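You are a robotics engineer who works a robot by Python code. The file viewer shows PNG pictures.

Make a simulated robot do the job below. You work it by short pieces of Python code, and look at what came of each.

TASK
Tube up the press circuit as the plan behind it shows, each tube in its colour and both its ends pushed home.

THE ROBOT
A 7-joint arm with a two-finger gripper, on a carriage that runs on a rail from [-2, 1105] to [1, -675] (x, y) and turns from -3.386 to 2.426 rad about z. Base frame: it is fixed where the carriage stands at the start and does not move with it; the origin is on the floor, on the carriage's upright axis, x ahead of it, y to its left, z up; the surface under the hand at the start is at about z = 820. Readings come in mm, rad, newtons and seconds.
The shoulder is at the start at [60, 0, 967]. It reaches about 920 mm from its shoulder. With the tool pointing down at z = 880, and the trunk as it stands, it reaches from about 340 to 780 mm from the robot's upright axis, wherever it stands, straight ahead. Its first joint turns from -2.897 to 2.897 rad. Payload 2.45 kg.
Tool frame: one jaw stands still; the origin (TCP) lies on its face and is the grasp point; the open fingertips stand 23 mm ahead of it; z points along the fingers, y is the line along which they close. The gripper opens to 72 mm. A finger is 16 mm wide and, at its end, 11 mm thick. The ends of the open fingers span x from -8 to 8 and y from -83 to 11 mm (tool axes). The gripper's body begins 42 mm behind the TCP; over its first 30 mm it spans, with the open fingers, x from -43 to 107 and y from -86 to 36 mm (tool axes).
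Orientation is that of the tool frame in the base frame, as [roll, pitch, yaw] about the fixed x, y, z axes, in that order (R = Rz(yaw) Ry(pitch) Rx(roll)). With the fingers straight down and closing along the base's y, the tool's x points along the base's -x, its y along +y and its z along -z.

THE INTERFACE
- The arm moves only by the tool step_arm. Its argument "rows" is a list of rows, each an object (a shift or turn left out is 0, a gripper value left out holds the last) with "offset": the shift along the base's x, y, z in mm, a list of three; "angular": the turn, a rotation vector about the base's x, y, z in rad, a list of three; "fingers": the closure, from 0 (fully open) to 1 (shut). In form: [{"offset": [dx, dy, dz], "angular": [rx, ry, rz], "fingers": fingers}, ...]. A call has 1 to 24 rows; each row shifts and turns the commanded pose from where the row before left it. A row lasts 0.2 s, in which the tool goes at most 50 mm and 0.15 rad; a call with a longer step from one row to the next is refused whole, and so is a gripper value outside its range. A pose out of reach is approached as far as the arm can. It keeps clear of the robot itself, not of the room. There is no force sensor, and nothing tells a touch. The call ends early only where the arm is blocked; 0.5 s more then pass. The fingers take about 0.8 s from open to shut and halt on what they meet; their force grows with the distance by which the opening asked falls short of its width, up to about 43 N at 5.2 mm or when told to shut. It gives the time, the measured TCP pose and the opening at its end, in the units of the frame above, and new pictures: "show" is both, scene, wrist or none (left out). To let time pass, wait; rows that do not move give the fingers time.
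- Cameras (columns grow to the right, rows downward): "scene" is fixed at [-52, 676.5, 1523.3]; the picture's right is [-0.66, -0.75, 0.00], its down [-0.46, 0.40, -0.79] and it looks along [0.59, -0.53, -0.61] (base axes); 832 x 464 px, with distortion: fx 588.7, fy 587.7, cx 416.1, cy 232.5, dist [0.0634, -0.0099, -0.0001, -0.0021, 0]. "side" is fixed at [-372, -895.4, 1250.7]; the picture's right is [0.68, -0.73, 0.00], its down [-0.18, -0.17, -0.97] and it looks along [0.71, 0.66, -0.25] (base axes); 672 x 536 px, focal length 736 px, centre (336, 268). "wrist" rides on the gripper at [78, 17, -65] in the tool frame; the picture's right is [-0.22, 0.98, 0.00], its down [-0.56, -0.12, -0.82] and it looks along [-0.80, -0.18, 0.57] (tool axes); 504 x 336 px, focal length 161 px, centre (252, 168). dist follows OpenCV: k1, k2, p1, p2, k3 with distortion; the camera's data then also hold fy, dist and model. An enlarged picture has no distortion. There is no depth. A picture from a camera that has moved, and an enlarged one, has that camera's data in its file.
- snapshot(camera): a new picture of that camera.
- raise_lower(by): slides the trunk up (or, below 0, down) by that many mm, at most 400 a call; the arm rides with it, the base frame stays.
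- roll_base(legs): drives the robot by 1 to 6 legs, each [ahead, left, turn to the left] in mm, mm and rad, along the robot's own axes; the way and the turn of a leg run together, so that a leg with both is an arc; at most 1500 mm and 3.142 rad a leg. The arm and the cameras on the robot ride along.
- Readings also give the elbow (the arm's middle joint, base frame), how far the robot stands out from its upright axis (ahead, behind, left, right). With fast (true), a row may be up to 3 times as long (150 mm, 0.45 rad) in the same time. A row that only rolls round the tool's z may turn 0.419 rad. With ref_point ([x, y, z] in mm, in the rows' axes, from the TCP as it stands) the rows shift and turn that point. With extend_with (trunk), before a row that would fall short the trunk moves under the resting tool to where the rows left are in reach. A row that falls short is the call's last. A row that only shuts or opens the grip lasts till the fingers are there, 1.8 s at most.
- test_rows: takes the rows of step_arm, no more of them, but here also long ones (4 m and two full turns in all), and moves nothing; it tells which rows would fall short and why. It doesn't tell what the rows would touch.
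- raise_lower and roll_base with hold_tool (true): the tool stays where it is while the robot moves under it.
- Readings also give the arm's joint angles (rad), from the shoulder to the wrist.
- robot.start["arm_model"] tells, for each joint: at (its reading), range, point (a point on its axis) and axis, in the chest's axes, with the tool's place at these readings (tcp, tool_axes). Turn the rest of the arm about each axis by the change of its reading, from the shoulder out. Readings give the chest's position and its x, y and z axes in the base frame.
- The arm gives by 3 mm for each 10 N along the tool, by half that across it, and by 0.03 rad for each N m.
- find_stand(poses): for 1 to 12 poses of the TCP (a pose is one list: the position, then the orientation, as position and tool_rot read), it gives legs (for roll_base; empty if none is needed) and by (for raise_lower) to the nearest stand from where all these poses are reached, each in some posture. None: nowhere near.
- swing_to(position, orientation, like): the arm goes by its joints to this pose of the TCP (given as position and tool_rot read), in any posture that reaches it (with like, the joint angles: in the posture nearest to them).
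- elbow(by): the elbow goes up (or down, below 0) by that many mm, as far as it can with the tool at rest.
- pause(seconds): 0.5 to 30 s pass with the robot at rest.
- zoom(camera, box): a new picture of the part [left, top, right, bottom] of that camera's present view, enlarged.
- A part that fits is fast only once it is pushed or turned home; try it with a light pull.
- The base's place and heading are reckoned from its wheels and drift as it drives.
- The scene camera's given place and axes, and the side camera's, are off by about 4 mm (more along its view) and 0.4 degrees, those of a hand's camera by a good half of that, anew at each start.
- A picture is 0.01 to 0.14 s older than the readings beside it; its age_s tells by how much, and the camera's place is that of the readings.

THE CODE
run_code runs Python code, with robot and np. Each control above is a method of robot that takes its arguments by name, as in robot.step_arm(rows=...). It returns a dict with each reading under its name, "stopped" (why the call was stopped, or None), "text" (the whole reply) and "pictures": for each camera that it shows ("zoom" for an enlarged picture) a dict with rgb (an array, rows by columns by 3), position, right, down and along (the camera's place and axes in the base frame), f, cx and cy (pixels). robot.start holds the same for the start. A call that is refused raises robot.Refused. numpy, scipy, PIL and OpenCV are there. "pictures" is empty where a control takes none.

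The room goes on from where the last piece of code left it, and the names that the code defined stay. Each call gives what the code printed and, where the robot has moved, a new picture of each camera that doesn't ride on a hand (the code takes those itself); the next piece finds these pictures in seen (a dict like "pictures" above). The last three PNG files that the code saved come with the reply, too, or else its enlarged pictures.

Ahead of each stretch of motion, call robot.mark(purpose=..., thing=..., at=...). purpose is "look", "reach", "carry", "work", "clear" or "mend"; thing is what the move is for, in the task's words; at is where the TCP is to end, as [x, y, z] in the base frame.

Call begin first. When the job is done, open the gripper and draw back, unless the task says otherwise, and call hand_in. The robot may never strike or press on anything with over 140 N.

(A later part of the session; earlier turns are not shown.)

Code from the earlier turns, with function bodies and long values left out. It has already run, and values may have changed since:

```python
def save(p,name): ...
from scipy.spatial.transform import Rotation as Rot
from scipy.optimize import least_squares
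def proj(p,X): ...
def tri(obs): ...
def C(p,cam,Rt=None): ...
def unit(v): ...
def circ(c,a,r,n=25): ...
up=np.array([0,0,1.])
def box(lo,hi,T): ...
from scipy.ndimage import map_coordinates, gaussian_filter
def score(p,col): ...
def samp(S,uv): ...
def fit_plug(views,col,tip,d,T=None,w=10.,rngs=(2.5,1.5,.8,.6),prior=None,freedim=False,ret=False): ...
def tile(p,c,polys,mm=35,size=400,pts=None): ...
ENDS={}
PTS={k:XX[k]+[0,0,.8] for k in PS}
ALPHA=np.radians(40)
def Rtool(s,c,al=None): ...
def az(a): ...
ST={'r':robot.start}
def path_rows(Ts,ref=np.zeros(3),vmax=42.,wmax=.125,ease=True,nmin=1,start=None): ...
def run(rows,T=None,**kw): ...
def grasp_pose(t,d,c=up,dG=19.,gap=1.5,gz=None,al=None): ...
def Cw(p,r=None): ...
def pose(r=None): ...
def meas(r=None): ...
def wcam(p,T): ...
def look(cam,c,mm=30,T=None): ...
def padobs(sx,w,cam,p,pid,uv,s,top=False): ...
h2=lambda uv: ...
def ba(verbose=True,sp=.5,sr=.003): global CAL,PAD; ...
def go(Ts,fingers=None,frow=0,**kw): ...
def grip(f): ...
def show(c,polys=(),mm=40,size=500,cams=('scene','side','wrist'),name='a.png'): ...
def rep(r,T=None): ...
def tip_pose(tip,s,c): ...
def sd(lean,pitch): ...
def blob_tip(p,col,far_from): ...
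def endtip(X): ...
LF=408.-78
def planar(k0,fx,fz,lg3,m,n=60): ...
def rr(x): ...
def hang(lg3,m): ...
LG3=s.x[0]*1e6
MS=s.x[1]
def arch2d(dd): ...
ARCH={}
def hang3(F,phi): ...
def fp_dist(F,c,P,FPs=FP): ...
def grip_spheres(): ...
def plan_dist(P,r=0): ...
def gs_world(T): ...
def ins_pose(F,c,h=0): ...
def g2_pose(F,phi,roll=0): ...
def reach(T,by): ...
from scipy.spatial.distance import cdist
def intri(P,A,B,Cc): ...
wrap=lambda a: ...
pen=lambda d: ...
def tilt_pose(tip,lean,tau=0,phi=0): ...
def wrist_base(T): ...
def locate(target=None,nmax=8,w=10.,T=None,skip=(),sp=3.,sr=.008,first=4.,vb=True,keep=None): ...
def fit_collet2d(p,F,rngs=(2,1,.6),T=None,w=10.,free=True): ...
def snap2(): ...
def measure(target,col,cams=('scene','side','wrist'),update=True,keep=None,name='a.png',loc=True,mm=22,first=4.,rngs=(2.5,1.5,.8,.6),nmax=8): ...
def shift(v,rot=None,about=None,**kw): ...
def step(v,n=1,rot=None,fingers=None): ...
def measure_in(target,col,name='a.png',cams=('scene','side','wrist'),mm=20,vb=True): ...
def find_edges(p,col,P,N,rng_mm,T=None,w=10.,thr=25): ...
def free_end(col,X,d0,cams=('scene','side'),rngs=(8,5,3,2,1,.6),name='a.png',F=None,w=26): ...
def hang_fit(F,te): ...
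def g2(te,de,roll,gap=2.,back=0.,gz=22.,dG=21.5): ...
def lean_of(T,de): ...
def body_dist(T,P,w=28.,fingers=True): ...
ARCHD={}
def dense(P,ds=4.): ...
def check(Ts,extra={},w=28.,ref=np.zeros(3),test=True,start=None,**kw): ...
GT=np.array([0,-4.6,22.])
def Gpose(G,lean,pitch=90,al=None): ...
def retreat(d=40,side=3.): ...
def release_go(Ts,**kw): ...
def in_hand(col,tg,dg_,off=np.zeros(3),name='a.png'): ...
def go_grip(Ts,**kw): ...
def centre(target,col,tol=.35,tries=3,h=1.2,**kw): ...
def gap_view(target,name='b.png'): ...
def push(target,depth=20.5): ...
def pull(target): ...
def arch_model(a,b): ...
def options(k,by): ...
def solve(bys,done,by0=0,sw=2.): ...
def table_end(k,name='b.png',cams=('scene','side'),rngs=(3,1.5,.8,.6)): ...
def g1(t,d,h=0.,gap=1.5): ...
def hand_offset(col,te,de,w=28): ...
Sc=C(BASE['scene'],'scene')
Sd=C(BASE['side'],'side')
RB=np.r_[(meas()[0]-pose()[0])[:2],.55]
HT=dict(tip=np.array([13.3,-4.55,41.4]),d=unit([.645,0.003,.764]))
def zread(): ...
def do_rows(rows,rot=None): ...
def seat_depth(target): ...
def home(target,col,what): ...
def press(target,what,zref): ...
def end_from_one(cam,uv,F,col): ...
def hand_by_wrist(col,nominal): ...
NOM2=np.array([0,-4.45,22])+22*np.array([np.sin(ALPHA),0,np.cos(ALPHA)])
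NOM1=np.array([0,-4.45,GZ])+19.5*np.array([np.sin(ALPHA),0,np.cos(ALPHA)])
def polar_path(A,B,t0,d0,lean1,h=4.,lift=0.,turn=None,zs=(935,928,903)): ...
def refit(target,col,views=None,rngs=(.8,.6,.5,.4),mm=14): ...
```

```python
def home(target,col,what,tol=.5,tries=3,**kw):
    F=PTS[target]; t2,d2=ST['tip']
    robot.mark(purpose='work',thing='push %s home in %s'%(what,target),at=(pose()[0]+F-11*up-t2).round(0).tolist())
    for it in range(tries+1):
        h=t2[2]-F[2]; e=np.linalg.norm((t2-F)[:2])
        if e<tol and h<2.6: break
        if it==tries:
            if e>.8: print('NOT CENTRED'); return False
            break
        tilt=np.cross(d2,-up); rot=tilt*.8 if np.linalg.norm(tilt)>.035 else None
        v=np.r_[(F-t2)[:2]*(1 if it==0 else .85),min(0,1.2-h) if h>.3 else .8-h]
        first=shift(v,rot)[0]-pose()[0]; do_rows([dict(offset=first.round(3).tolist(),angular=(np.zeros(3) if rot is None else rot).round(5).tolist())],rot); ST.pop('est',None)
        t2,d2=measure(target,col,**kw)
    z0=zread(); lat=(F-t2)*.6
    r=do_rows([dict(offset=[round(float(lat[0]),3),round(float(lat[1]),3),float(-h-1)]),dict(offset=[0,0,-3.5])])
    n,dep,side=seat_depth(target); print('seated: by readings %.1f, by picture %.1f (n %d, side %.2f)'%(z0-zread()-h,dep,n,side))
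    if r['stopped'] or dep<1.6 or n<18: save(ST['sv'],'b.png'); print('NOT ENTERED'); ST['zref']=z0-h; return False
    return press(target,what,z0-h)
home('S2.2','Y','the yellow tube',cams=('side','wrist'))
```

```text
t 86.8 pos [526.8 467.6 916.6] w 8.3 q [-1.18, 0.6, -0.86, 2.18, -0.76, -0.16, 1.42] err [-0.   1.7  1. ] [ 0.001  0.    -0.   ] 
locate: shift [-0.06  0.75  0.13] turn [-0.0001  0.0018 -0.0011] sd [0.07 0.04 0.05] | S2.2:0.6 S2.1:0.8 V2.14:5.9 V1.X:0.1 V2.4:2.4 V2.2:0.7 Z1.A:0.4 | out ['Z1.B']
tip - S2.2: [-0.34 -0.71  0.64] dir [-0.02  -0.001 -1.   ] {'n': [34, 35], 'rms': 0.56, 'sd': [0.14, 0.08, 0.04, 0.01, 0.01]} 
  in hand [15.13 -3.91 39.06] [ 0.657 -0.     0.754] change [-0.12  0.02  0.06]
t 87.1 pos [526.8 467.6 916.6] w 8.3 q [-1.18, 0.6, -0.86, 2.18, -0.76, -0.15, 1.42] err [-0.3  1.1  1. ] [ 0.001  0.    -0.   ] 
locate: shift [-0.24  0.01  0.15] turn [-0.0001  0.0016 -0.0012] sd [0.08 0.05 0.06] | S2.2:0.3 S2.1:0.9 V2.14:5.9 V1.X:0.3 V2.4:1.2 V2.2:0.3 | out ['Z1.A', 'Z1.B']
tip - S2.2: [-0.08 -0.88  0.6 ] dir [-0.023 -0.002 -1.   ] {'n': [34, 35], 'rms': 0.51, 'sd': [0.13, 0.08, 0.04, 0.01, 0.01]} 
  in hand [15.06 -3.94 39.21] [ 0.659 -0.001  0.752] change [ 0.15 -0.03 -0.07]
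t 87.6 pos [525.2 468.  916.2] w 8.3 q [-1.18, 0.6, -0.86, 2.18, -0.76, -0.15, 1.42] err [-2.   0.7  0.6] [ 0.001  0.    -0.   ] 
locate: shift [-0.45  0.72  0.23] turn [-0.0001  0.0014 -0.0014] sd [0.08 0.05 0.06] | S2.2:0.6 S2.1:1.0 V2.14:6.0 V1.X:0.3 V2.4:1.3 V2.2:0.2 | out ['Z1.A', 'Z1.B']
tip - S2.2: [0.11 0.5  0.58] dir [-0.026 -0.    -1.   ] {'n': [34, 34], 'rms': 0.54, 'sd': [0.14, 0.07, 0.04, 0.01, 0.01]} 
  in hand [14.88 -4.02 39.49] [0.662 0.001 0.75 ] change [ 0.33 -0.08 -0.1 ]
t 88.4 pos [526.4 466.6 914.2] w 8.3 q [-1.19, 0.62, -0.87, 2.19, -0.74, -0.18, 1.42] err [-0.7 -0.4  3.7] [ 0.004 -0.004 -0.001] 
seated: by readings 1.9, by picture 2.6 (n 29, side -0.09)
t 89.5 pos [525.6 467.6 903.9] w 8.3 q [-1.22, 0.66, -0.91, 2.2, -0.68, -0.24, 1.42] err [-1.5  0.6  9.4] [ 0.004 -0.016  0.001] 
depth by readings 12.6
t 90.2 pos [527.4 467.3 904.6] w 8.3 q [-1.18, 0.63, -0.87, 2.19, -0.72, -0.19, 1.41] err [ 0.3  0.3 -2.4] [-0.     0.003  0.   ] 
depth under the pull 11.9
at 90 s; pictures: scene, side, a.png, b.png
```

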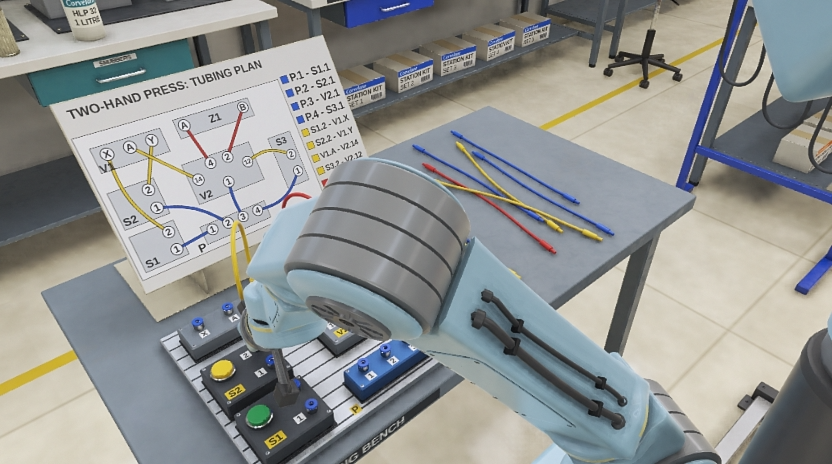

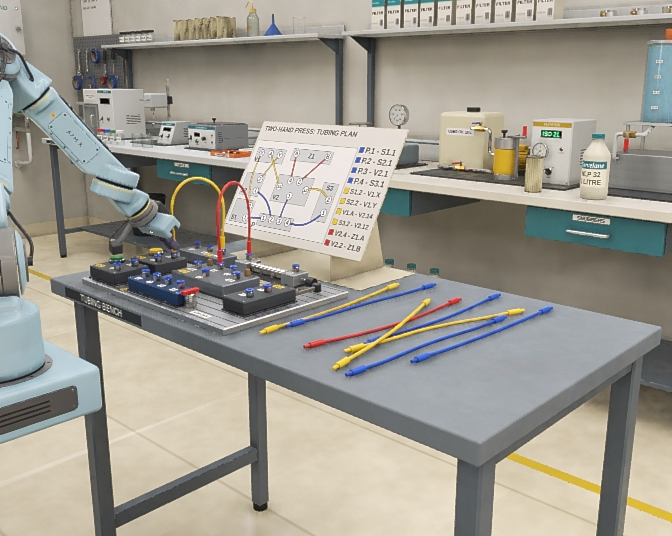

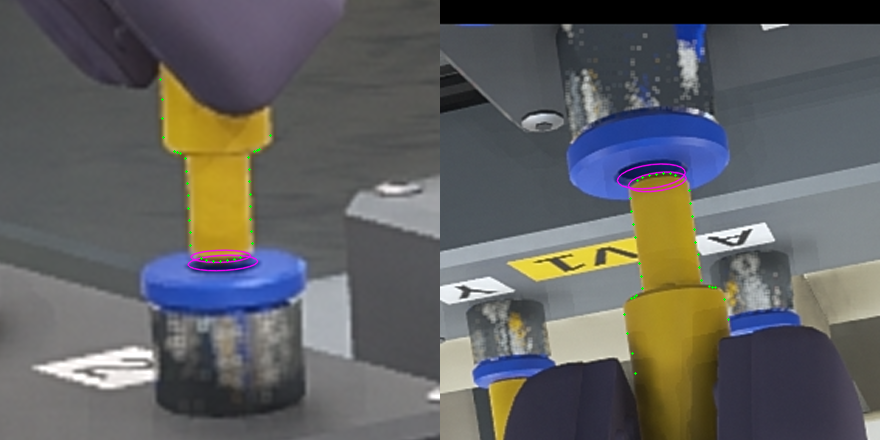

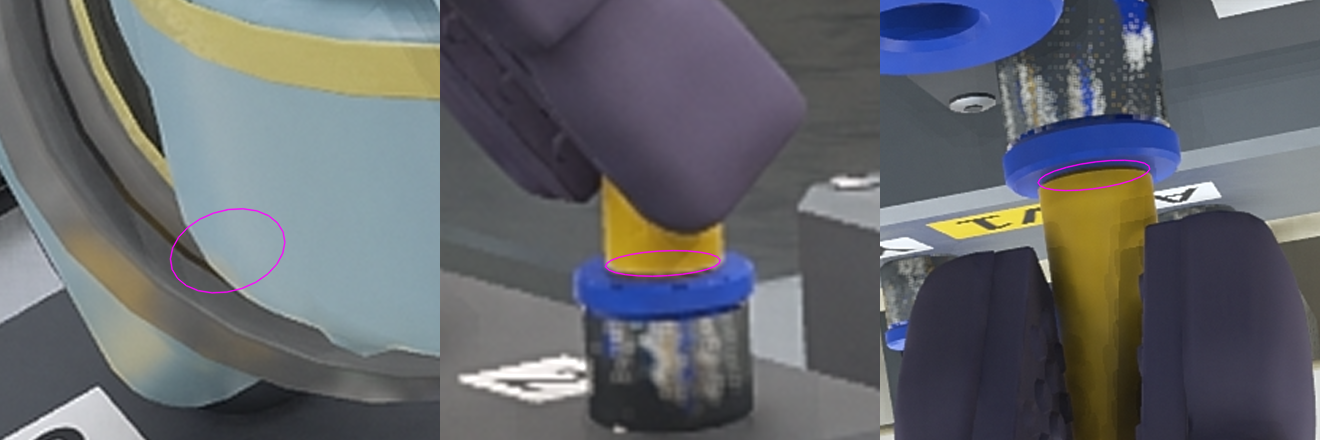

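```python
ARCHD['y2']=ARCH['y2']; ST.pop('est',None)
def release_go(Ts,w0=20,w1=None,**kw):
    rows,_=path_rows(Ts,**kw)
    if w1 and abs(w1-w0)>=3: rows[min(5,len(rows)-1)]['fingers']=1-w1/72
    r=run([dict(fingers=1-w0/72)]+rows,Ts[-1]); ST.pop('est',None); ST['cmd']=Ts[-1] if not r['stopped'] else (meas(r)[0]-RB,meas(r)[1]); return r
def pick_view(t,d,off):
    T=(pose()[0]+off,pose()[1]); c=t-d*20+[0,0,12]; V=[look(k,c,38) for k in('scene','side')]; save(np.hstack([tile(p,c,box((-7.7,.9,-31),(7.7,3,23),T),38,440) for p in V]+[ST['ho']]),'a.png')
t,d=table_end('Y3n',cams=('side',),name=None) if False else ENDS['Y3n']; print(t,d)
Ts=[retreat(14,3),retreat(45,5),Gpose([455,400,965],180,80),Gpose([410,80,985],183,42),g1(t,d,80,3),g1(t,d,25,2.5)]
if check(Ts,{'y2':ARCH['y2'][5:]},ref=GT,w=20):
    robot.mark(purpose='reach',thing='yellow tube for V2.14 - V1.A, first end',at=g1(t,d)[0].round(0).tolist())
    release_go(Ts,ref=GT,vmax=46); print(ST['r']['elbow'])
    t,d=table_end('Y3n'); off=hand_offset('Y',t,d,20); pick_view(t,d,off)
```

```text
[ 382.71712097 -178.82935672  823.7322338 ] [-0.98643926 -0.15558414 -0.05226058]
21 rows; plan 203; lowest 870; y2 6(motor@0%)
every row is in reach
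t 95.0 pos [ 416.6 -165.7  868.6] w 19.8 q [0.39, 1.07, -0.62, 1.24, -0.65, 1.7, -1.48] err [-2.6 -0.3  1.5] [ 0.004 -0.003  0.   ] 
[393.6, 102.9, 1132.9]
Y3n [ 382.7 -178.9  823.7] [-0.986 -0.158 -0.052] [55, 63] 0.23 moved [ 0. -0. -0.]
hand offset [ 0.07 -0.74  0.67] [42] 0.3
at 95 s; pictures: scene, side, b.png, a.png
```

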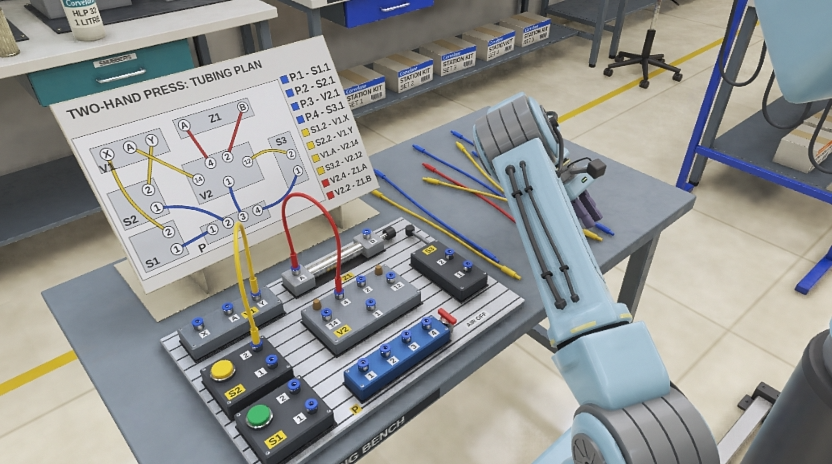

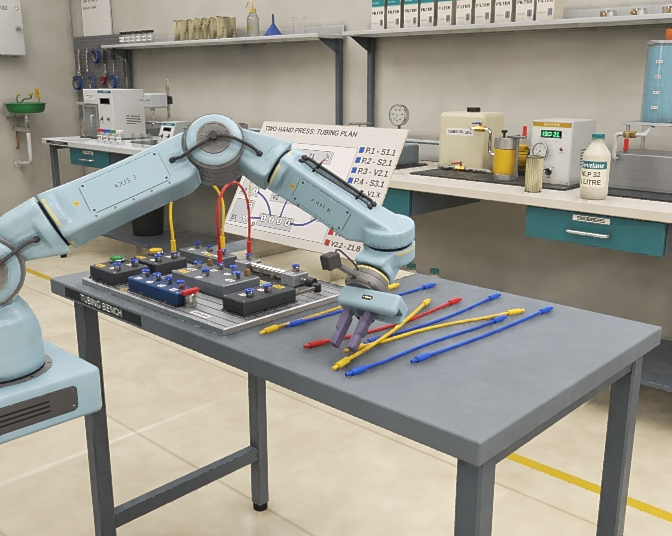

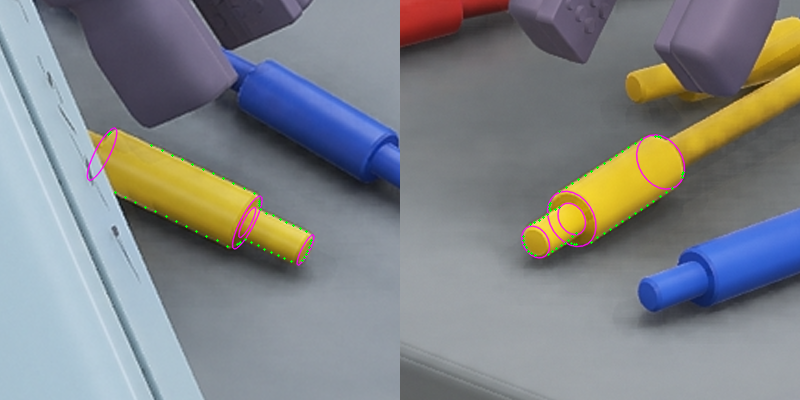

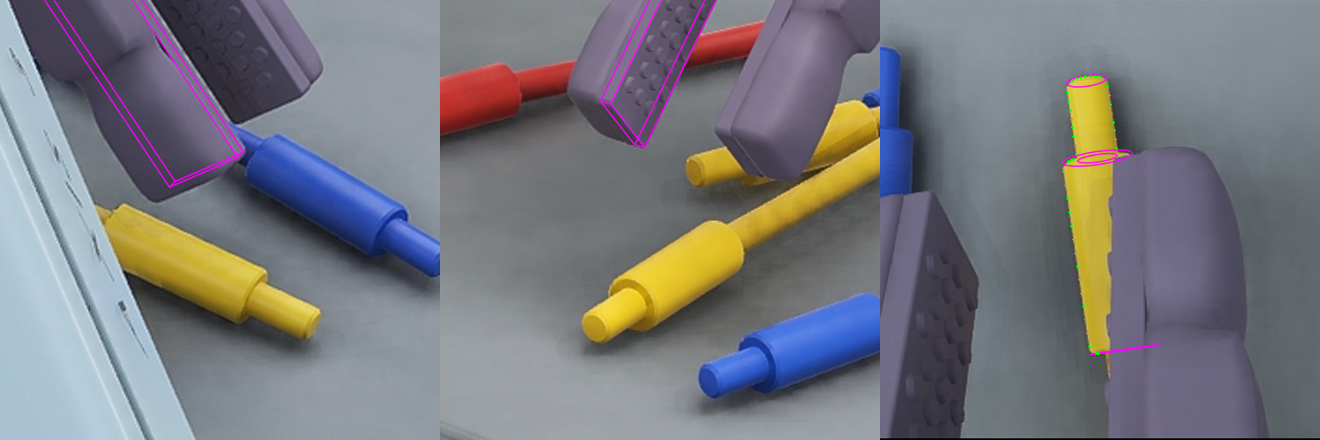

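```python
def pick(t,d,off,col):
    Tg=g1(t,d,-.2,1.3); go_grip([(Tg[0]-off,Tg[1])],vmax=20,ref=GT); return hand_by_wrist(col,NOM1)
def bearing(col,guess_phi,tau=0,name='b.png'):
    """the hanging end of the carried tube, from the fixed cameras"""
    tp=pose()[0]+pose()[1]@HT['tip']; P=[dict(C(p,c)) for p,c in zip(snap2(),('scene','side'))]; best=None
    for ph in np.arange(guess_phi-70,guess_phi+71,2):
        for dz in np.arange(-160,61,10):
            H=hang3(tp+11*up,ph); H=H+np.outer(np.linspace(0,1,len(H))**1.6,[0,0,dz]); s=sum(np.nansum(np.clip(samp(gs_(p,col),proj(p,H[12::2])),0,25)) for p in P)
            if best is None or s>best[0]: best=(s,ph,dz,H)
    print('bearing about %d, end %s (score %.0f)'%(best[1],best[3][-1].round(0),best[0])); return best[1],best[3]
def gs_(p,col):
    if '_g'+col not in p: p['_g'+col]=gaussian_filter(np.clip(score(p,col)-50,0,None),3.)
    return p['_g'+col]
t2,d2,ok=pick(t,d,off,'Y'); F=PTS['V2.14']
Ts=[tilt_pose([392,-176,880],189,77,9),tilt_pose([430,-150,1005],190,62,15),tilt_pose([460,-60,1065],195,55,72),tilt_pose([475,60,1070],196,45,124),tilt_pose([485,230,1020],186,20,122)]
if ok and check(Ts,w=9,ref=HT['tip']):
    robot.mark(purpose='carry',thing='yellow tube, first end, to V2.14',at=tilt_pose(F,180)[0].round(0).tolist())
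    go(Ts,ref=HT['tip']); bearing('Y',120)
```

```text
t 96.5 pos [ 418.  -164.7  843.3] w 9.0 q [0.38, 1.12, -0.63, 1.24, -0.61, 1.65, -1.45] err [-1.3  1.1  2.1] [-0.003  0.002 -0.001] 
in hand [12.9  -4.41 40.75] [0.643 0.002 0.766] [38] 0.38
23 rows; plan 256; lowest 844; 
every row is in reach
t 102.6 pos [ 461.5  243.5 1054.2] w 9.0 q [-0.75, -0.09, -0.7, 2.45, 1.1, -0.29, -1.25] err [ 0.  -0.1  0.9] [0.001 0.002 0.004] 
bearing about 102, end [422. 527. 921.] (score 477)
at 104 s; pictures: scene, side, c.png
```

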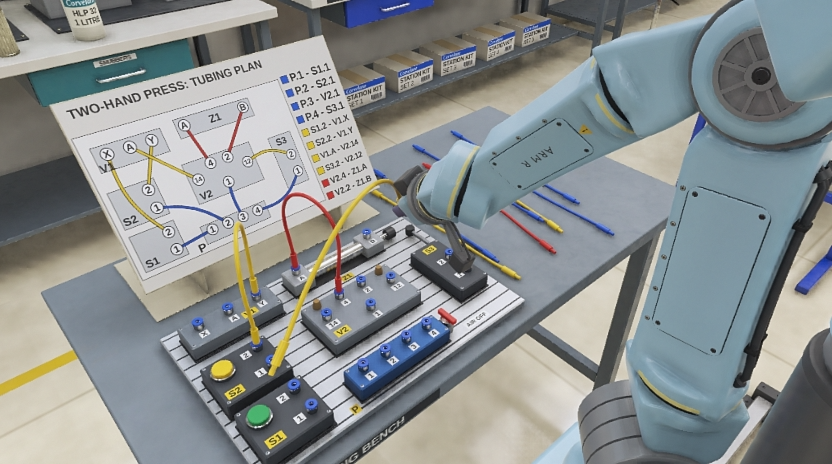

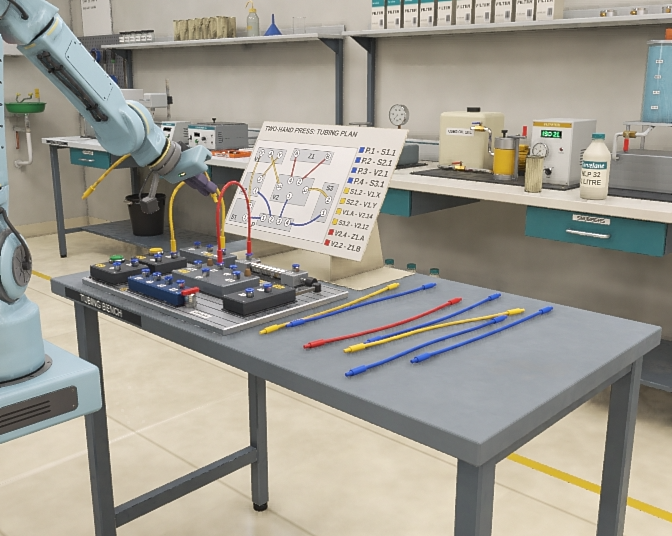

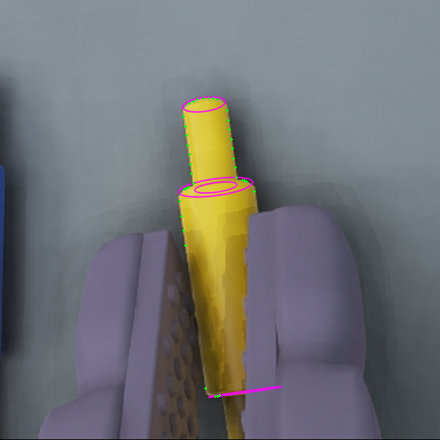

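```python
def bear(a,b):
    X,e=tri([(Sc,a),(Sd,b)]); tp=pose()[0]+pose()[1]@HT['tip']; ph=np.degrees(np.arctan2(*(X-tp)[[1,0]])); print('end',X.round(0),'gap %.1f bearing %.0f r %.0f'%(e[0],ph,np.linalg.norm((X-tp)[:2]))); return ph,X
ph,X=bear((270,375),(83,198))
Ts=[tilt_pose([503,325,965],181,9,118),tilt_pose(F+[-4,-1,35],180,1,118),tilt_pose(F+[0,0,3.5],180)]
if 105<ph<140 and check(Ts,w=9,ref=HT['tip'],vmax=32):
    go(Ts,ref=HT['tip'],vmax=32); t2,d2=measure('V2.14','Y')
```

```text
end [ 365.  520. 1010.] gap 0.4 bearing 113 r 314
8 rows; plan 224; lowest 896; 
every row is in reach
t 109.4 pos [508.6 357.8 920.9] w 9.0 q [-0.31, 0.34, -0.05, 2.37, 0.63, -0.34, -0.23] err [-0.1  0.1  2.5] [ 0.007 -0.003  0.003] 
locate: shift [ 0.2  -0.29  1.06] turn [ 0.0042 -0.001   0.0007] sd [0.05 0.07 0.04] | V2.14:1.0 V2.1:1.4 S2.1:1.7 V2.4:0.2 S2.2:3.0 V2.2:0.5 V2.12:1.4 V1.Y:1.5 | out []
tip - V2.14: [ 0.19 -0.15  4.8 ] dir [ 0.     0.006 -1.   ] {'n': [0, 36, 34], 'rms': 0.36, 'sd': [0.09, 0.05, 0.03, 0.0, 0.01]} 
  in hand [12.78 -4.44 40.54] [0.644 0.003 0.765] change [-0.05 -0.03  0.24]
at 110 s; pictures: scene, side, a.png
```

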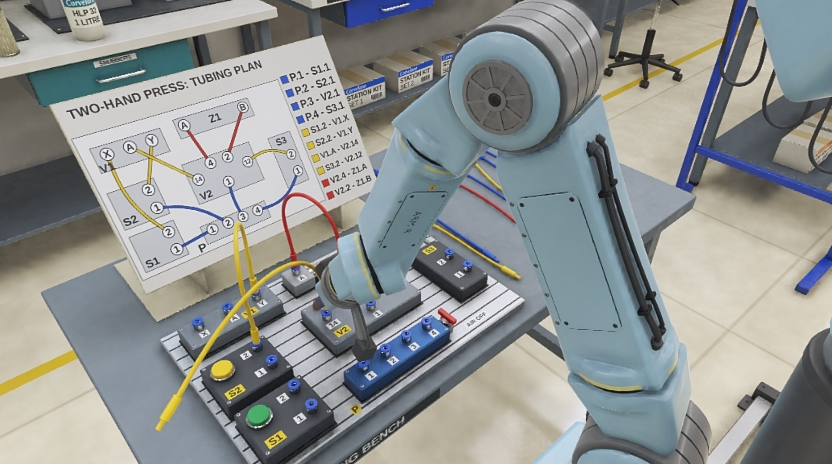

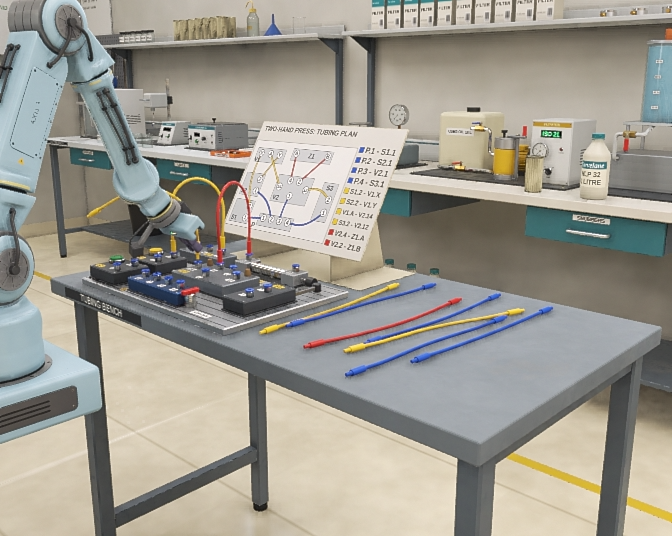

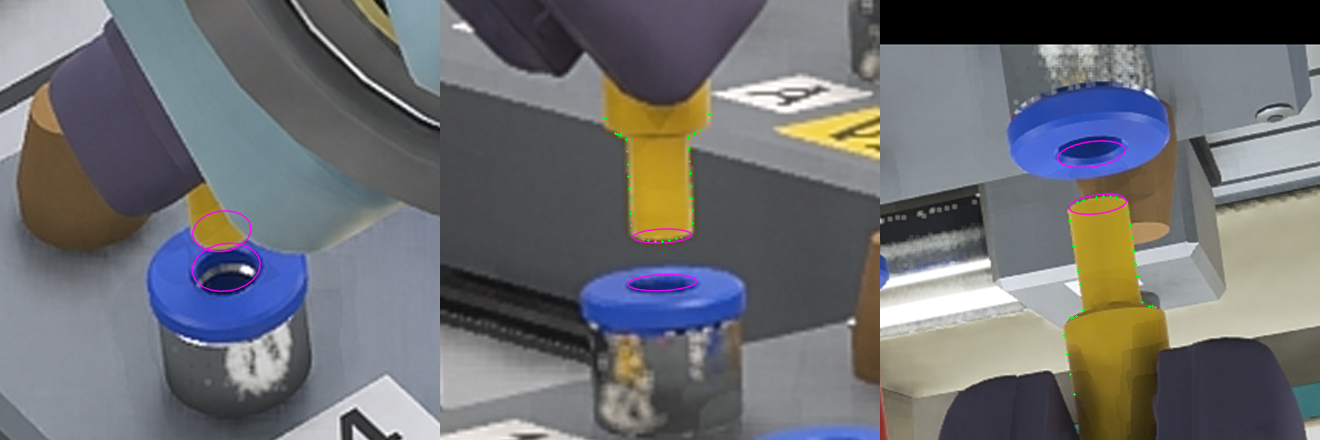

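```python
ok=home('V2.14','Y','the yellow tube',tol=.75,cams=('side','wrist'))
ST.pop('est',None); cpos=pose()[0]+pose()[1]@[86,19,-72]; p=look('side',cpos,45); save(tile(p,cpos-[0,0,10],[],45,500),'c.png')
```

```text
t 111.1 pos [507.8 358.  917.6] w 9.0 q [-0.3, 0.35, -0.04, 2.37, 0.62, -0.35, -0.22] err [-0.7  0.1  2.8] [ 0.007 -0.003  0.003] 
locate: shift [ 0.34 -0.23  1.58] turn [ 0.0036 -0.0024  0.0006] sd [0.04 0.06 0.03] | V2.14:0.5 V2.1:0.4 S2.1:1.2 V2.4:3.0 S2.2:2.3 V2.2:2.5 V2.12:4.0 V1.Y:0.7 | out []
tip - V2.14: [0.02 0.03 1.65] dir [-0.011  0.003 -1.   ] {'n': [36, 33], 'rms': 0.45, 'sd': [0.1, 0.07, 0.04, 0.01, 0.01]} 
  in hand [12.97 -4.45 40.5 ] [0.653 0.001 0.757] change [-0.17 -0.01 -0.1 ]
t 111.7 pos [508.1 357.4 913.4] w 9.0 q [-0.28, 0.36, -0.02, 2.38, 0.61, -0.37, -0.2] err [-0.3 -0.4  4.7] [ 0.005 -0.003  0.001] 
seated: by readings 2.2, by picture 2.3 (n 29, side -0.11)
t 112.6 pos [506.3 357.9 903.3] w 9.0 q [-0.26, 0.39, 0.01, 2.39, 0.59, -0.45, -0.14] err [-2.1  0.1 10.6] [ 0.003 -0.026  0.005] 
depth by readings 12.2
t 113.9 pos [507.6 357.4 904.4] w 9.0 q [-0.27, 0.38, -0.0, 2.38, 0.59, -0.39, -0.17] err [-0.8 -0.4 -0.8] [ 0.006 -0.003  0.001] 
depth under the pull 11.3
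at 114 s; pictures: scene, side, a.png, b.png, c.png
```

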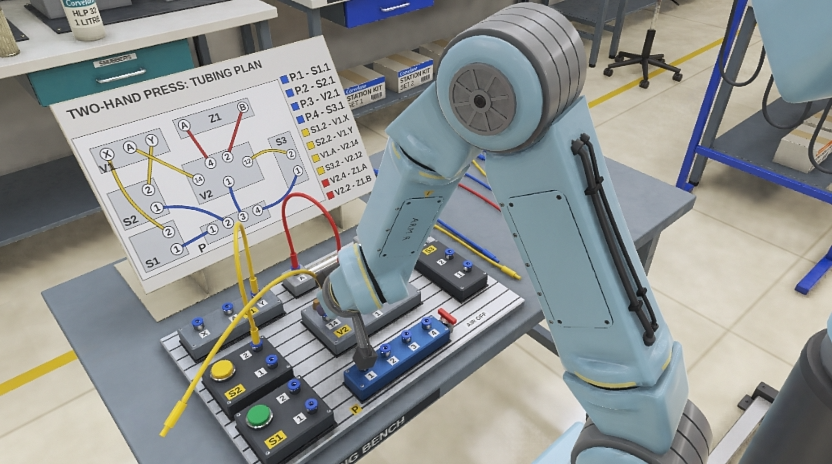

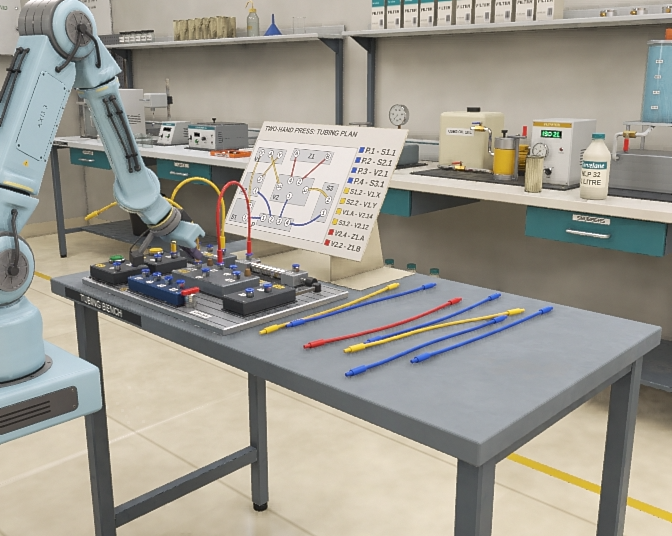

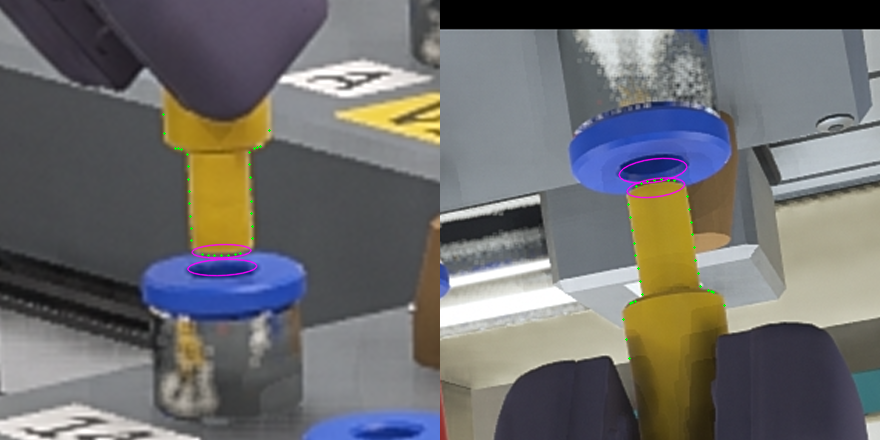

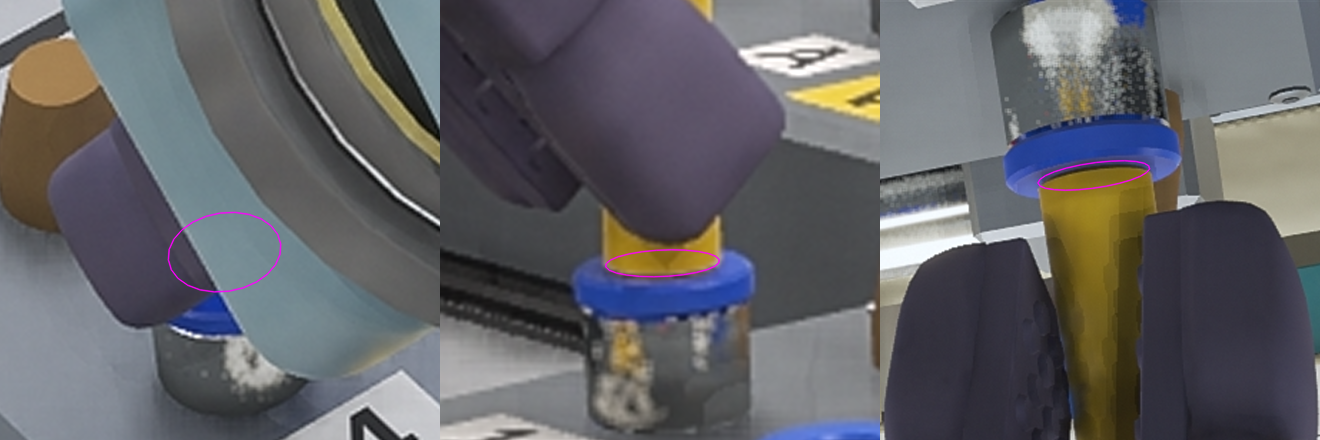

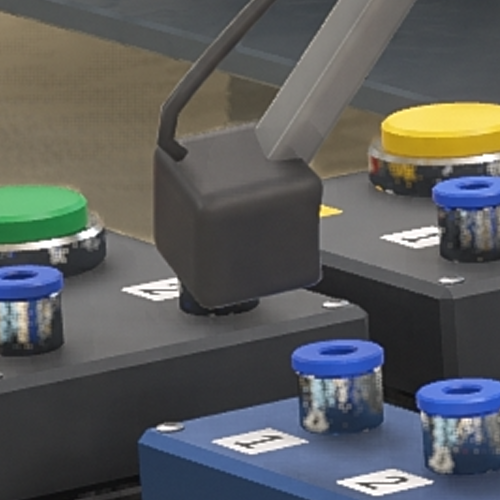

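```python
X,e=tri([(Sc,(162,436)),(Sd,(85,219))]); ph=np.degrees(np.arctan2(*(X-F)[[1,0]])); te,de=free_end('Y',X,sd(ph,29)[0],F=F)
def held_shapes(A,Ts,tipd):
    """shapes of a tube that is fast in A and held at the poses Ts (in the upright plane through its ends)"""
    x0=np.array([-1.1e5,0.,-LF-MS]); out=[]
    for T in Ts:
        t=T[0]+T[1]@tipd[0]; d=T[1]@tipd[1]; b=t-39*d; u=unit((b-A)*[1,1,0]); r=(b-A)@u; z=b[2]-A[2]+11; th=np.arctan2(d[2],d@u); th=th-2*np.pi if th>np.pi/2 else th
        s=least_squares(lambda x:(lambda P,a,M:[P[-1,0]-r,P[-1,1]-z,(a-th)*100])(*planar(x[0],x[1],x[2],LG3,MS,30)),x0,x_scale=[1e4,100,100]); x0=s.x
        P=planar(*x0,LG3,MS,30)[0]; out.append((A-11*up+np.outer(P[:,0],u)+np.outer(P[:,1],up),s.cost))
    return out
H=hang_fit(F,te); RO=0; Tpre=g2(te,de,RO,back=30,gap=6); Tg=g2(te,de,RO,dG=22)
Ts=[retreat(14,3),retreat(45,6),Gpose([425,470,1005],155,65),(Tpre[0]+[-12,-30,45],Tpre[1]),Tpre]
ok=check(Ts,{'hang':H[6:-6]},ref=GT,w=24)
HT0=dict(HT); HT.update(tip=NOM2,d=np.array([np.sin(ALPHA),0,np.cos(ALPHA)])); B=PTS['V1.A']
def pol(A,a,r,z,lean,pitch,hd=None): return tilt_pose(np.r_[(A+az(a)*r)[:2],z],lean,90-pitch,(a if hd is None else hd)+180)
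def over(): return [pol(F,103,268,1020,105,28),pol(F,80,222,1075,98,38),pol(F,55,200,1062,95,52),pol(F,45,170,985,95,78),tilt_pose(B+[2,2,35],95),tilt_pose(B+[0,0,3.5],95)]
_,Tf=path_rows(over(),ref=HT['tip'],start=Tg,vmax=20,wmax=.07); Sh=held_shapes(F,Tf,(HT['tip'],HT['d'])); Y2=dense(ARCH['y2'],2)
for T,(P,c) in zip(Tf,Sh):
    D=cdist(dense(P,2),Y2); i,j=np.unravel_index(D.argmin(),D.shape); print((T[0]+T[1]@HT['tip']).round(0),'gap %.0f dz %.0f'%(D.min()-6,dense(P,2)[i,2]-Y2[j,2]),'cost %.1f'%c,'wrist %.0f'%np.linalg.norm(T[0]-181.6*T[1][:,2]-[59,268,968]))
check(over(),w=9,ref=HT['tip'],start=Tg,test=False); HT.update(HT0)
```

```text
free end [423.4 630.  944.1] [-0.312  0.848 -0.429] pitch 25 heading 110 az 110.1 r 295 {'n': [63, 62], 'rms': 0.41, 'sd': [0.03, 0.02, 0.03, 0.0, 0.0]}
17 rows; plan 220; lowest 883; r1 21(mov@0%), hang 2(motor@0%)
every row is in reach
[426. 631. 944.] gap 49 dz 12 cost 0.0 wrist 516
[429. 630. 954.] gap 49 dz 13 cost 0.0 wrist 520
[436. 627. 973.] gap 50 dz 16 cost 0.0 wrist 528
[444. 623. 990.] gap 51 dz 19 cost 0.0 wrist 537
[ 454.  619. 1007.] gap 52 dz 23 cost 0.0 wrist 547
[ 466.  614. 1022.] gap 53 dz 25 cost 0.0 wrist 556
[ 481.  608. 1035.] gap 54 dz 27 cost 0.0 wrist 566
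[ 497.  602. 1047.] gap 54 dz 30 cost 0.0 wrist 577
[ 514.  595. 1058.] gap 55 dz 34 cost 0.0 wrist 587
[ 532.  587. 1067.] gap 55 dz 35 cost 0.0 wrist 597
[ 550.  579. 1073.] gap 56 dz 36 cost 0.0 wrist 606
[ 567.  570. 1075.] gap 57 dz 37 cost 0.0 wrist 613
[ 584.  560. 1074.] gap 57 dz 39 cost 0.0 wrist 621
[ 601.  550. 1072.] gap 58 dz 43 cost 0.0 wrist 629
[ 617.  540. 1070.] gap 58 dz 43 cost 0.0 wrist 637
[ 630.  530. 1067.] gap 58 dz 44 cost 0.0 wrist 642
[ 639.  520. 1063.] gap 60 dz 45 cost 0.0 wrist 645
[ 641.  511. 1058.] gap 63 dz 48 cost 0.0 wrist 648
[ 642.  503. 1050.] gap 65 dz 54 cost 0.0 wrist 652
[ 643.  496. 1039.] gap 64 dz 68 cost 0.0 wrist 656
[ 644.  489. 1026.] gap 57 dz 29 cost 0.0 wrist 659
[ 645.  482. 1012.] gap 49 dz 36 cost 0.0 wrist 661
[645. 477. 997.] gap 41 dz 33 cost 0.0 wrist 664
[645. 472. 980.] gap 33 dz 32 cost 0.0 wrist 666
[644. 468. 961.] gap 24 dz 25 cost 0.0 wrist 667
[642. 465. 942.] gap 15 dz 17 cost 0.0 wrist 667
[640. 463. 923.] gap 6 dz 11 cost 0.0 wrist 666
[638. 461. 903.] gap -2 dz 3 cost 0.0 wrist 665
[637. 460. 887.] gap -3 dz -3 cost 0.0 wrist 663
[637. 460. 879.] gap 1 dz -6 cost 0.0 wrist 662
16 rows; plan 87; lowest 896; y2 19(body@89%)
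at 114 s; pictures: scene, side, a.png
```

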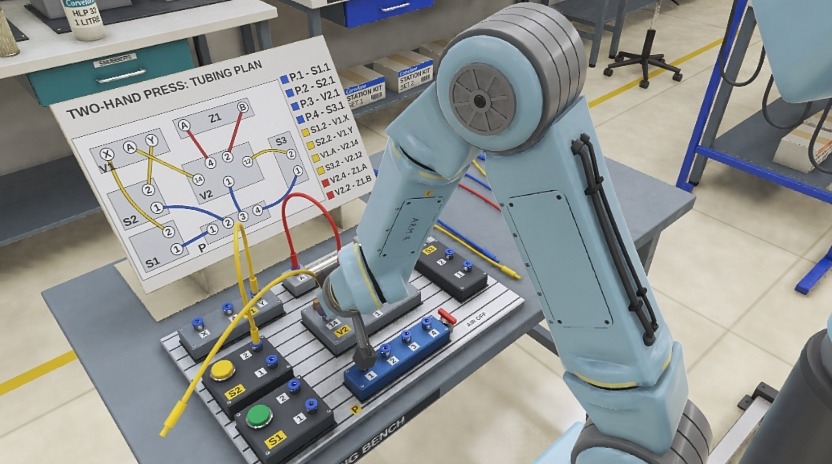

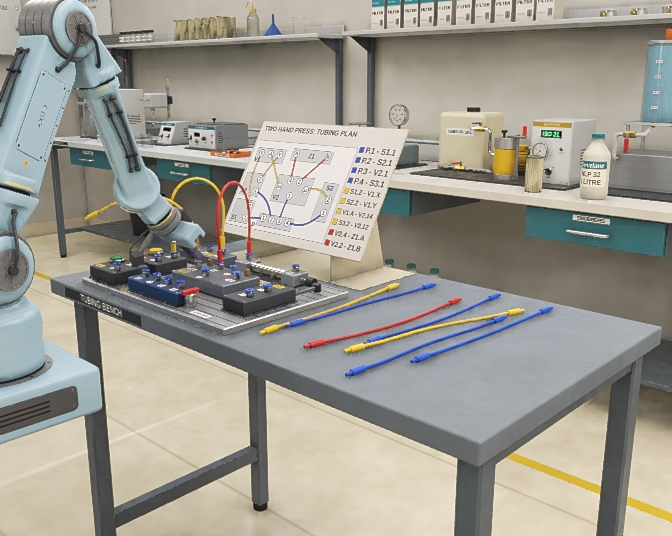

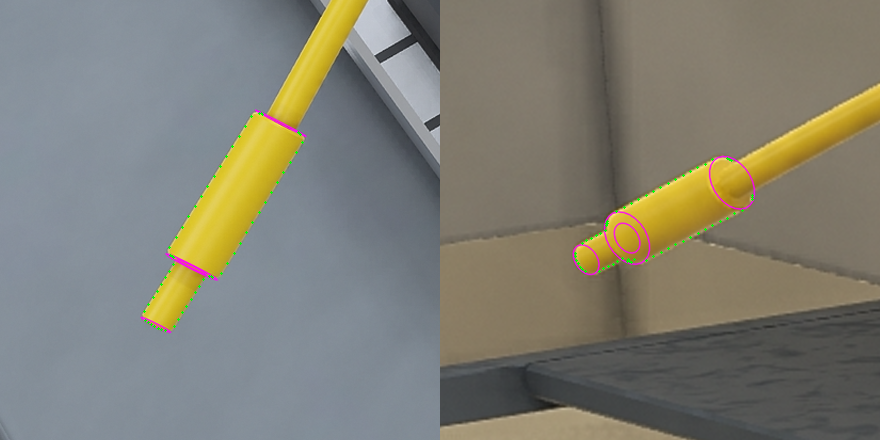

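```python
RO=-25; Tpre=g2(te,de,RO,back=30,gap=6)
Ts=[retreat(14,3),retreat(45,6),Gpose([420,470,990],165,65),(Tpre[0]+[-15,-30,35],Tpre[1]),Tpre]
if check(Ts,{'hang':H[12:-6]},ref=GT,w=26):
    robot.mark(purpose='reach',thing='free end of the yellow tube',at=g2(te,de,RO)[0].round(0).tolist())
    release_go(Ts,20,26,ref=GT); te0=te; te,de=free_end('Y',te,de,F=F,cams=('scene','side','wrist'),rngs=(6,4,2,1,.6))
```

```text
15 rows; plan 220; lowest 883; r1 20(mov@0%), hang 2(motor@0%)
every row is in reach
t 120.2 pos [ 424.9  600.3 1004.1] w 26.2 q [0.34, 0.69, 1.38, 2.0, 2.56, -0.67, -0.66] err [-1.3 -0.8  0. ] [0.001 0.002 0.006] 
free end [409.7 628.7 943. ] [-0.965  0.117 -0.233] pitch 13 heading 173 az 112.7 r 299 {'n': [0, 33, 0], 'rms': 1.44, 'sd': [2.24, 4.33, 0.88, 0.07, 0.03]}
at 121 s; pictures: scene, side, a.png
```

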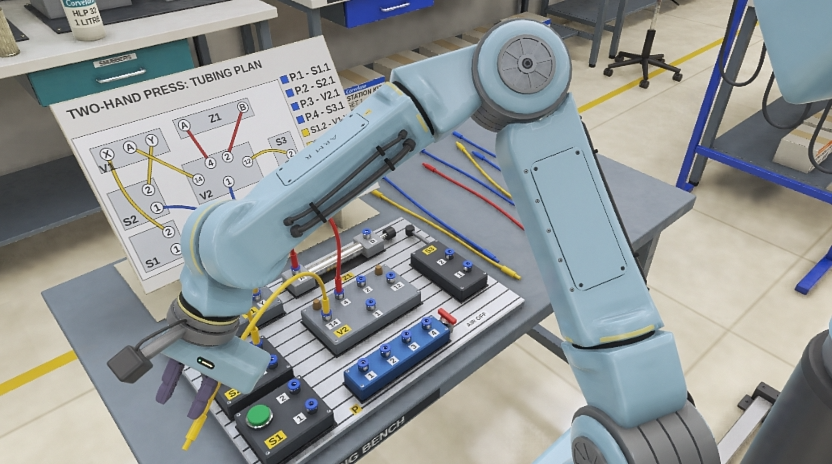

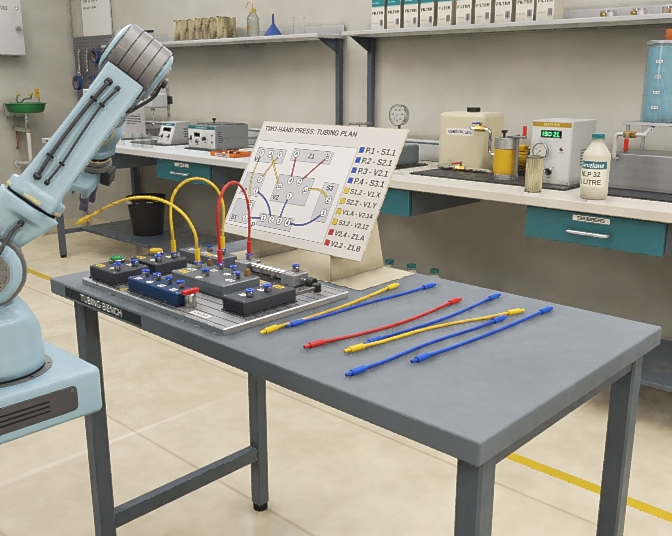

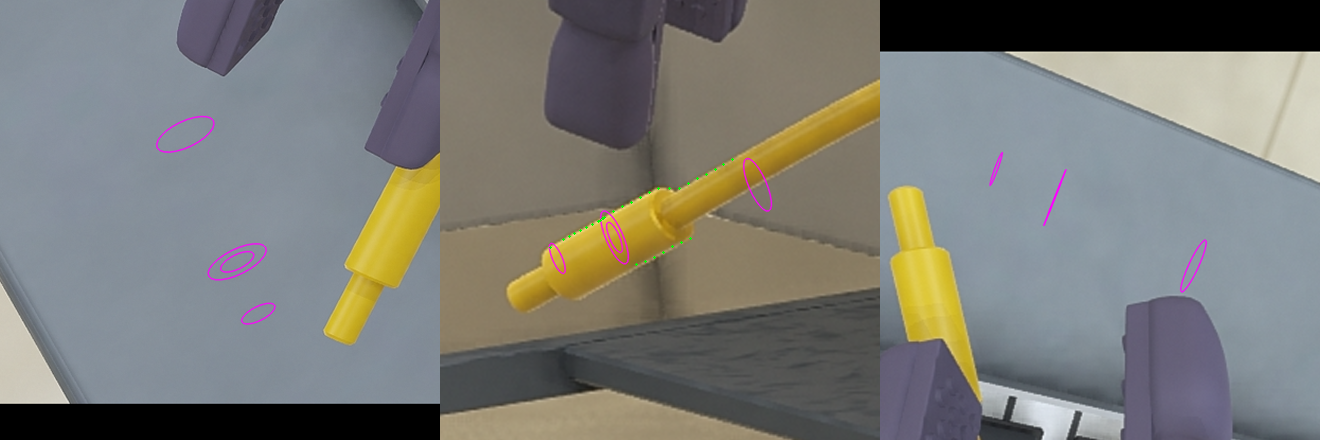

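```python
def find_end(col,F,te,de,cams=('scene','side','wrist'),daz=16,dz=25,w=26,name='a.png'):
    V=[look(k,te-de*15,95) for k in cams]; V=[p for p in V if p is not None]; T=pose()
    a0=np.degrees(np.arctan2(*(te-F)[[1,0]])); r0=np.linalg.norm((te-F)[:2]); pit=np.degrees(np.arcsin(-de[2])); hd=np.degrees(np.arctan2(de[1],de[0]))
    G=np.array(np.meshgrid(np.arange(-daz,daz+.1,.5),np.arange(-10,11,2.5),np.arange(-dz,dz+.1,2.5))).reshape(3,-1).T
    a=np.radians(a0+G[:,0]); tip=np.stack([F[0]+np.cos(a)*(r0+G[:,1]),F[1]+np.sin(a)*(r0+G[:,1]),te[2]+G[:,2]],1)
    h=np.radians(hd+G[:,0]); pp=np.radians(pit-G[:,2]*.25); D=np.stack([np.cos(h)*np.cos(pp),np.sin(h)*np.cos(pp),-np.sin(pp)],1); tot=np.zeros(len(G))
    for p in V:
        pm=p['f']/np.linalg.norm(te-p['position']); M=gaussian_filter((score(p,col)>60).astype(np.float32),1.0*pm); N=np.cross(D,tip-p['position']); N/=np.linalg.norm(N,axis=1)[:,None]
        for s,n,wt in[(2,0,1.5),(7,0,1),(15,3.5,1),(15,-3.5,1),(25,3.5,1),(25,-3.5,1),(35,3.5,1),(35,-3.5,1),(-5,0,-2),(5,6,-1),(5,-6,-1),(25,8,-1),(25,-8,-1)]:
            tot+=wt*np.nan_to_num(samp(M,proj(p,tip-D*s+N*n)))
    j=tot.argmax(); print('coarse',tip[j].round(0),'score %.1f'%tot[j])
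    return free_end(col,tip[j],D[j],F=F,cams=cams,rngs=(3,2,1,.6),w=w,name=name)
te,de=find_end('Y',F,te0,sd(110,26)[0])
```

```text
coarse [395. 618. 939.] score 20.8
free end [395.2 618.3 938.7] [-0.374  0.812 -0.449] pitch 27 heading 115 az 116.1 r 295 {'n': [55, 62, 6], 'rms': 0.34, 'sd': [0.03, 0.03, 0.03, 0.0, 0.0]}
at 121 s; pictures: a.png
```

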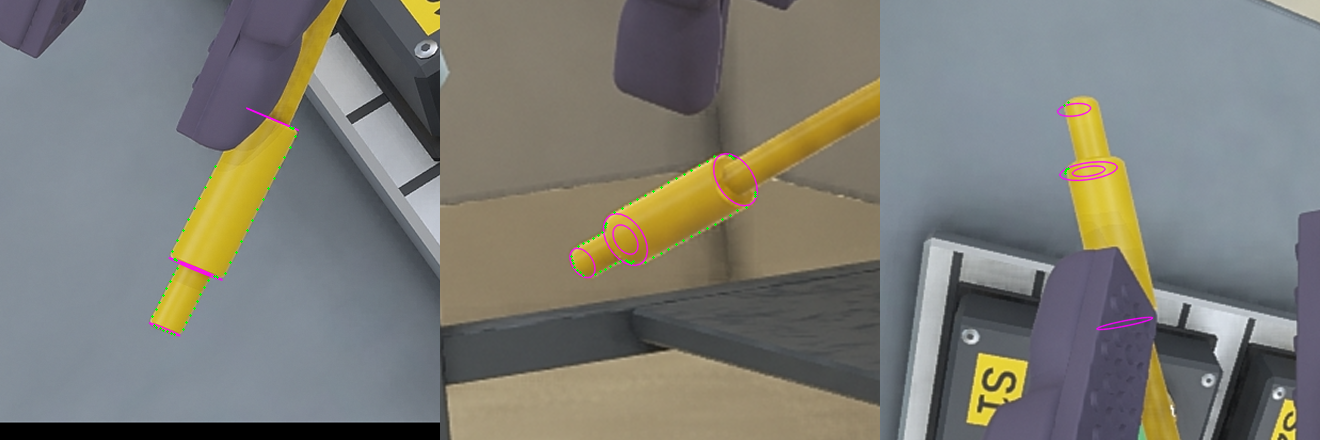

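```python
off=hand_offset('Y',te,de,26); sub=lambda T,o:(T[0]-o,T[1])
Tg=sub(g2(te,de,RO,gap=1.8,dG=22),off); Tsg=[sub(g2(te,de,RO,gap=5,back=16,dG=22),off),Tg]
HT.update(tip=NOM2,d=np.array([np.sin(ALPHA),0,np.cos(ALPHA)]))
def over(): return [pol(F,106,268,1005,130,28),pol(F,80,222,1052,112,38),pol(F,55,198,1042,98,54),pol(F,45,170,975,90,78),tilt_pose(B+[2,2,35],90),tilt_pose(B+[0,0,3.5],90)]
def probe(Ts,start=None):
    rows=[]; p,R=pose()
    for q,Q in Ts: rows.append(dict(offset=(q-p).round(2).tolist(),angular=Rot.from_matrix(Q@R.T).as_rotvec().round(4).tolist())); p,R=q,Q
    tr=robot.test_rows(rows=rows)['text']; print(tr); return 'every row' in tr
probe(Tsg+over()+[tilt_pose(B-[0,0,21],90)]); print(ST['r']['text'])
```

```text
hand offset [-0.75 -1.45 -0.11] [49] 0.24
every row is in reach
time_s: 120.2
position: [424.9, 600.3, 1004.1]
tool_rot: [2.723, -0.361, 2.282]
width: 26.2
joint angles: [0.339, 0.689, 1.377, 2.002, 2.557, -0.67, -0.665]
elbow: [319.5, 215.6, 1277.9]
joints allow a turn about the tool's z of: [4.014, -3.84]
trunk travel left (down, up): [-450.0, 140.0]
robot x, y, heading: [-2.4, 265.8, -0.002]
stands out: [461.0, 228.0, 1047.0, 1155.0]
chest position: [-0.1, 269.4, 966.2]
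chest axes: [[1.0, -0.0057, -0.0002], [0.0057, 1.0, -0.0001], [0.0002, 0.0001, 1.0]]
at 121 s; pictures: scene, side, 513_zoom.png
```

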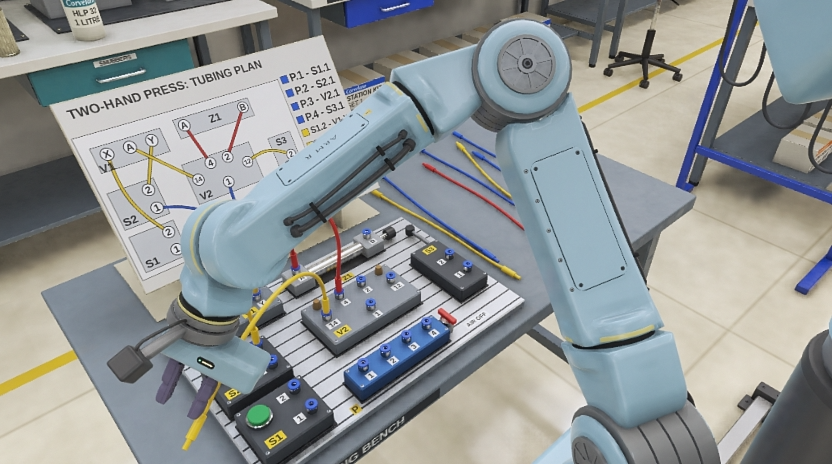

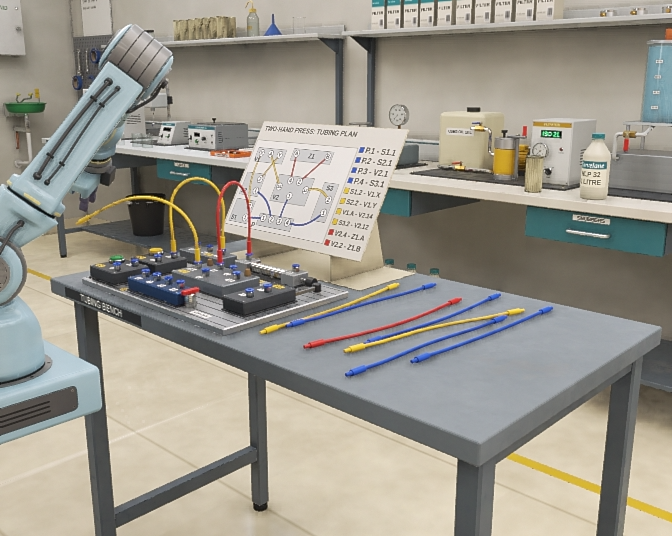

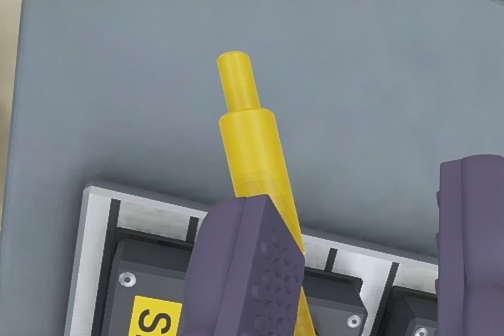

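```python
Tsg=[sub(g2(te,de,RO,gap=5,back=21,dG=22),off),Tg]
go_grip(Tsg,vmax=22,ref=GT); t2,d2,ok=hand_by_wrist('Y',NOM2)
A=F; Ts=over()
if ok and check(Ts,w=9,ref=HT['tip']):
    robot.mark(purpose='carry',thing='yellow tube, second end, over the other arch to V1.A',at=Ts[-1][0].round(0).tolist())
    go(Ts[:4],ref=HT['tip']); print(ST['r']['elbow'])
```

```text
t 123.2 pos [407.  593.  971.5] w 9.0 q [0.33, 0.7, 1.34, 2.09, 2.46, -0.59, -0.68] err [-0.8 -1.8  1.2] [ 0.002 -0.007  0.001] 
in hand [14.84 -4.57 39.43] [0.643 0.001 0.766] [37] 0.25
16 rows; plan 76; lowest 896; 
every row is in reach
t 126.5 pos [ 643.6  481.4 1018.5] w 9.0 q [-0.22, 0.87, 0.66, 1.04, 2.86, -2.07, -0.01] err [-0.1  0.   1.9] [-0.     0.     0.004] 
[379.1, 360.3, 1202.8]
at 126 s; pictures: scene, side, c.png
```

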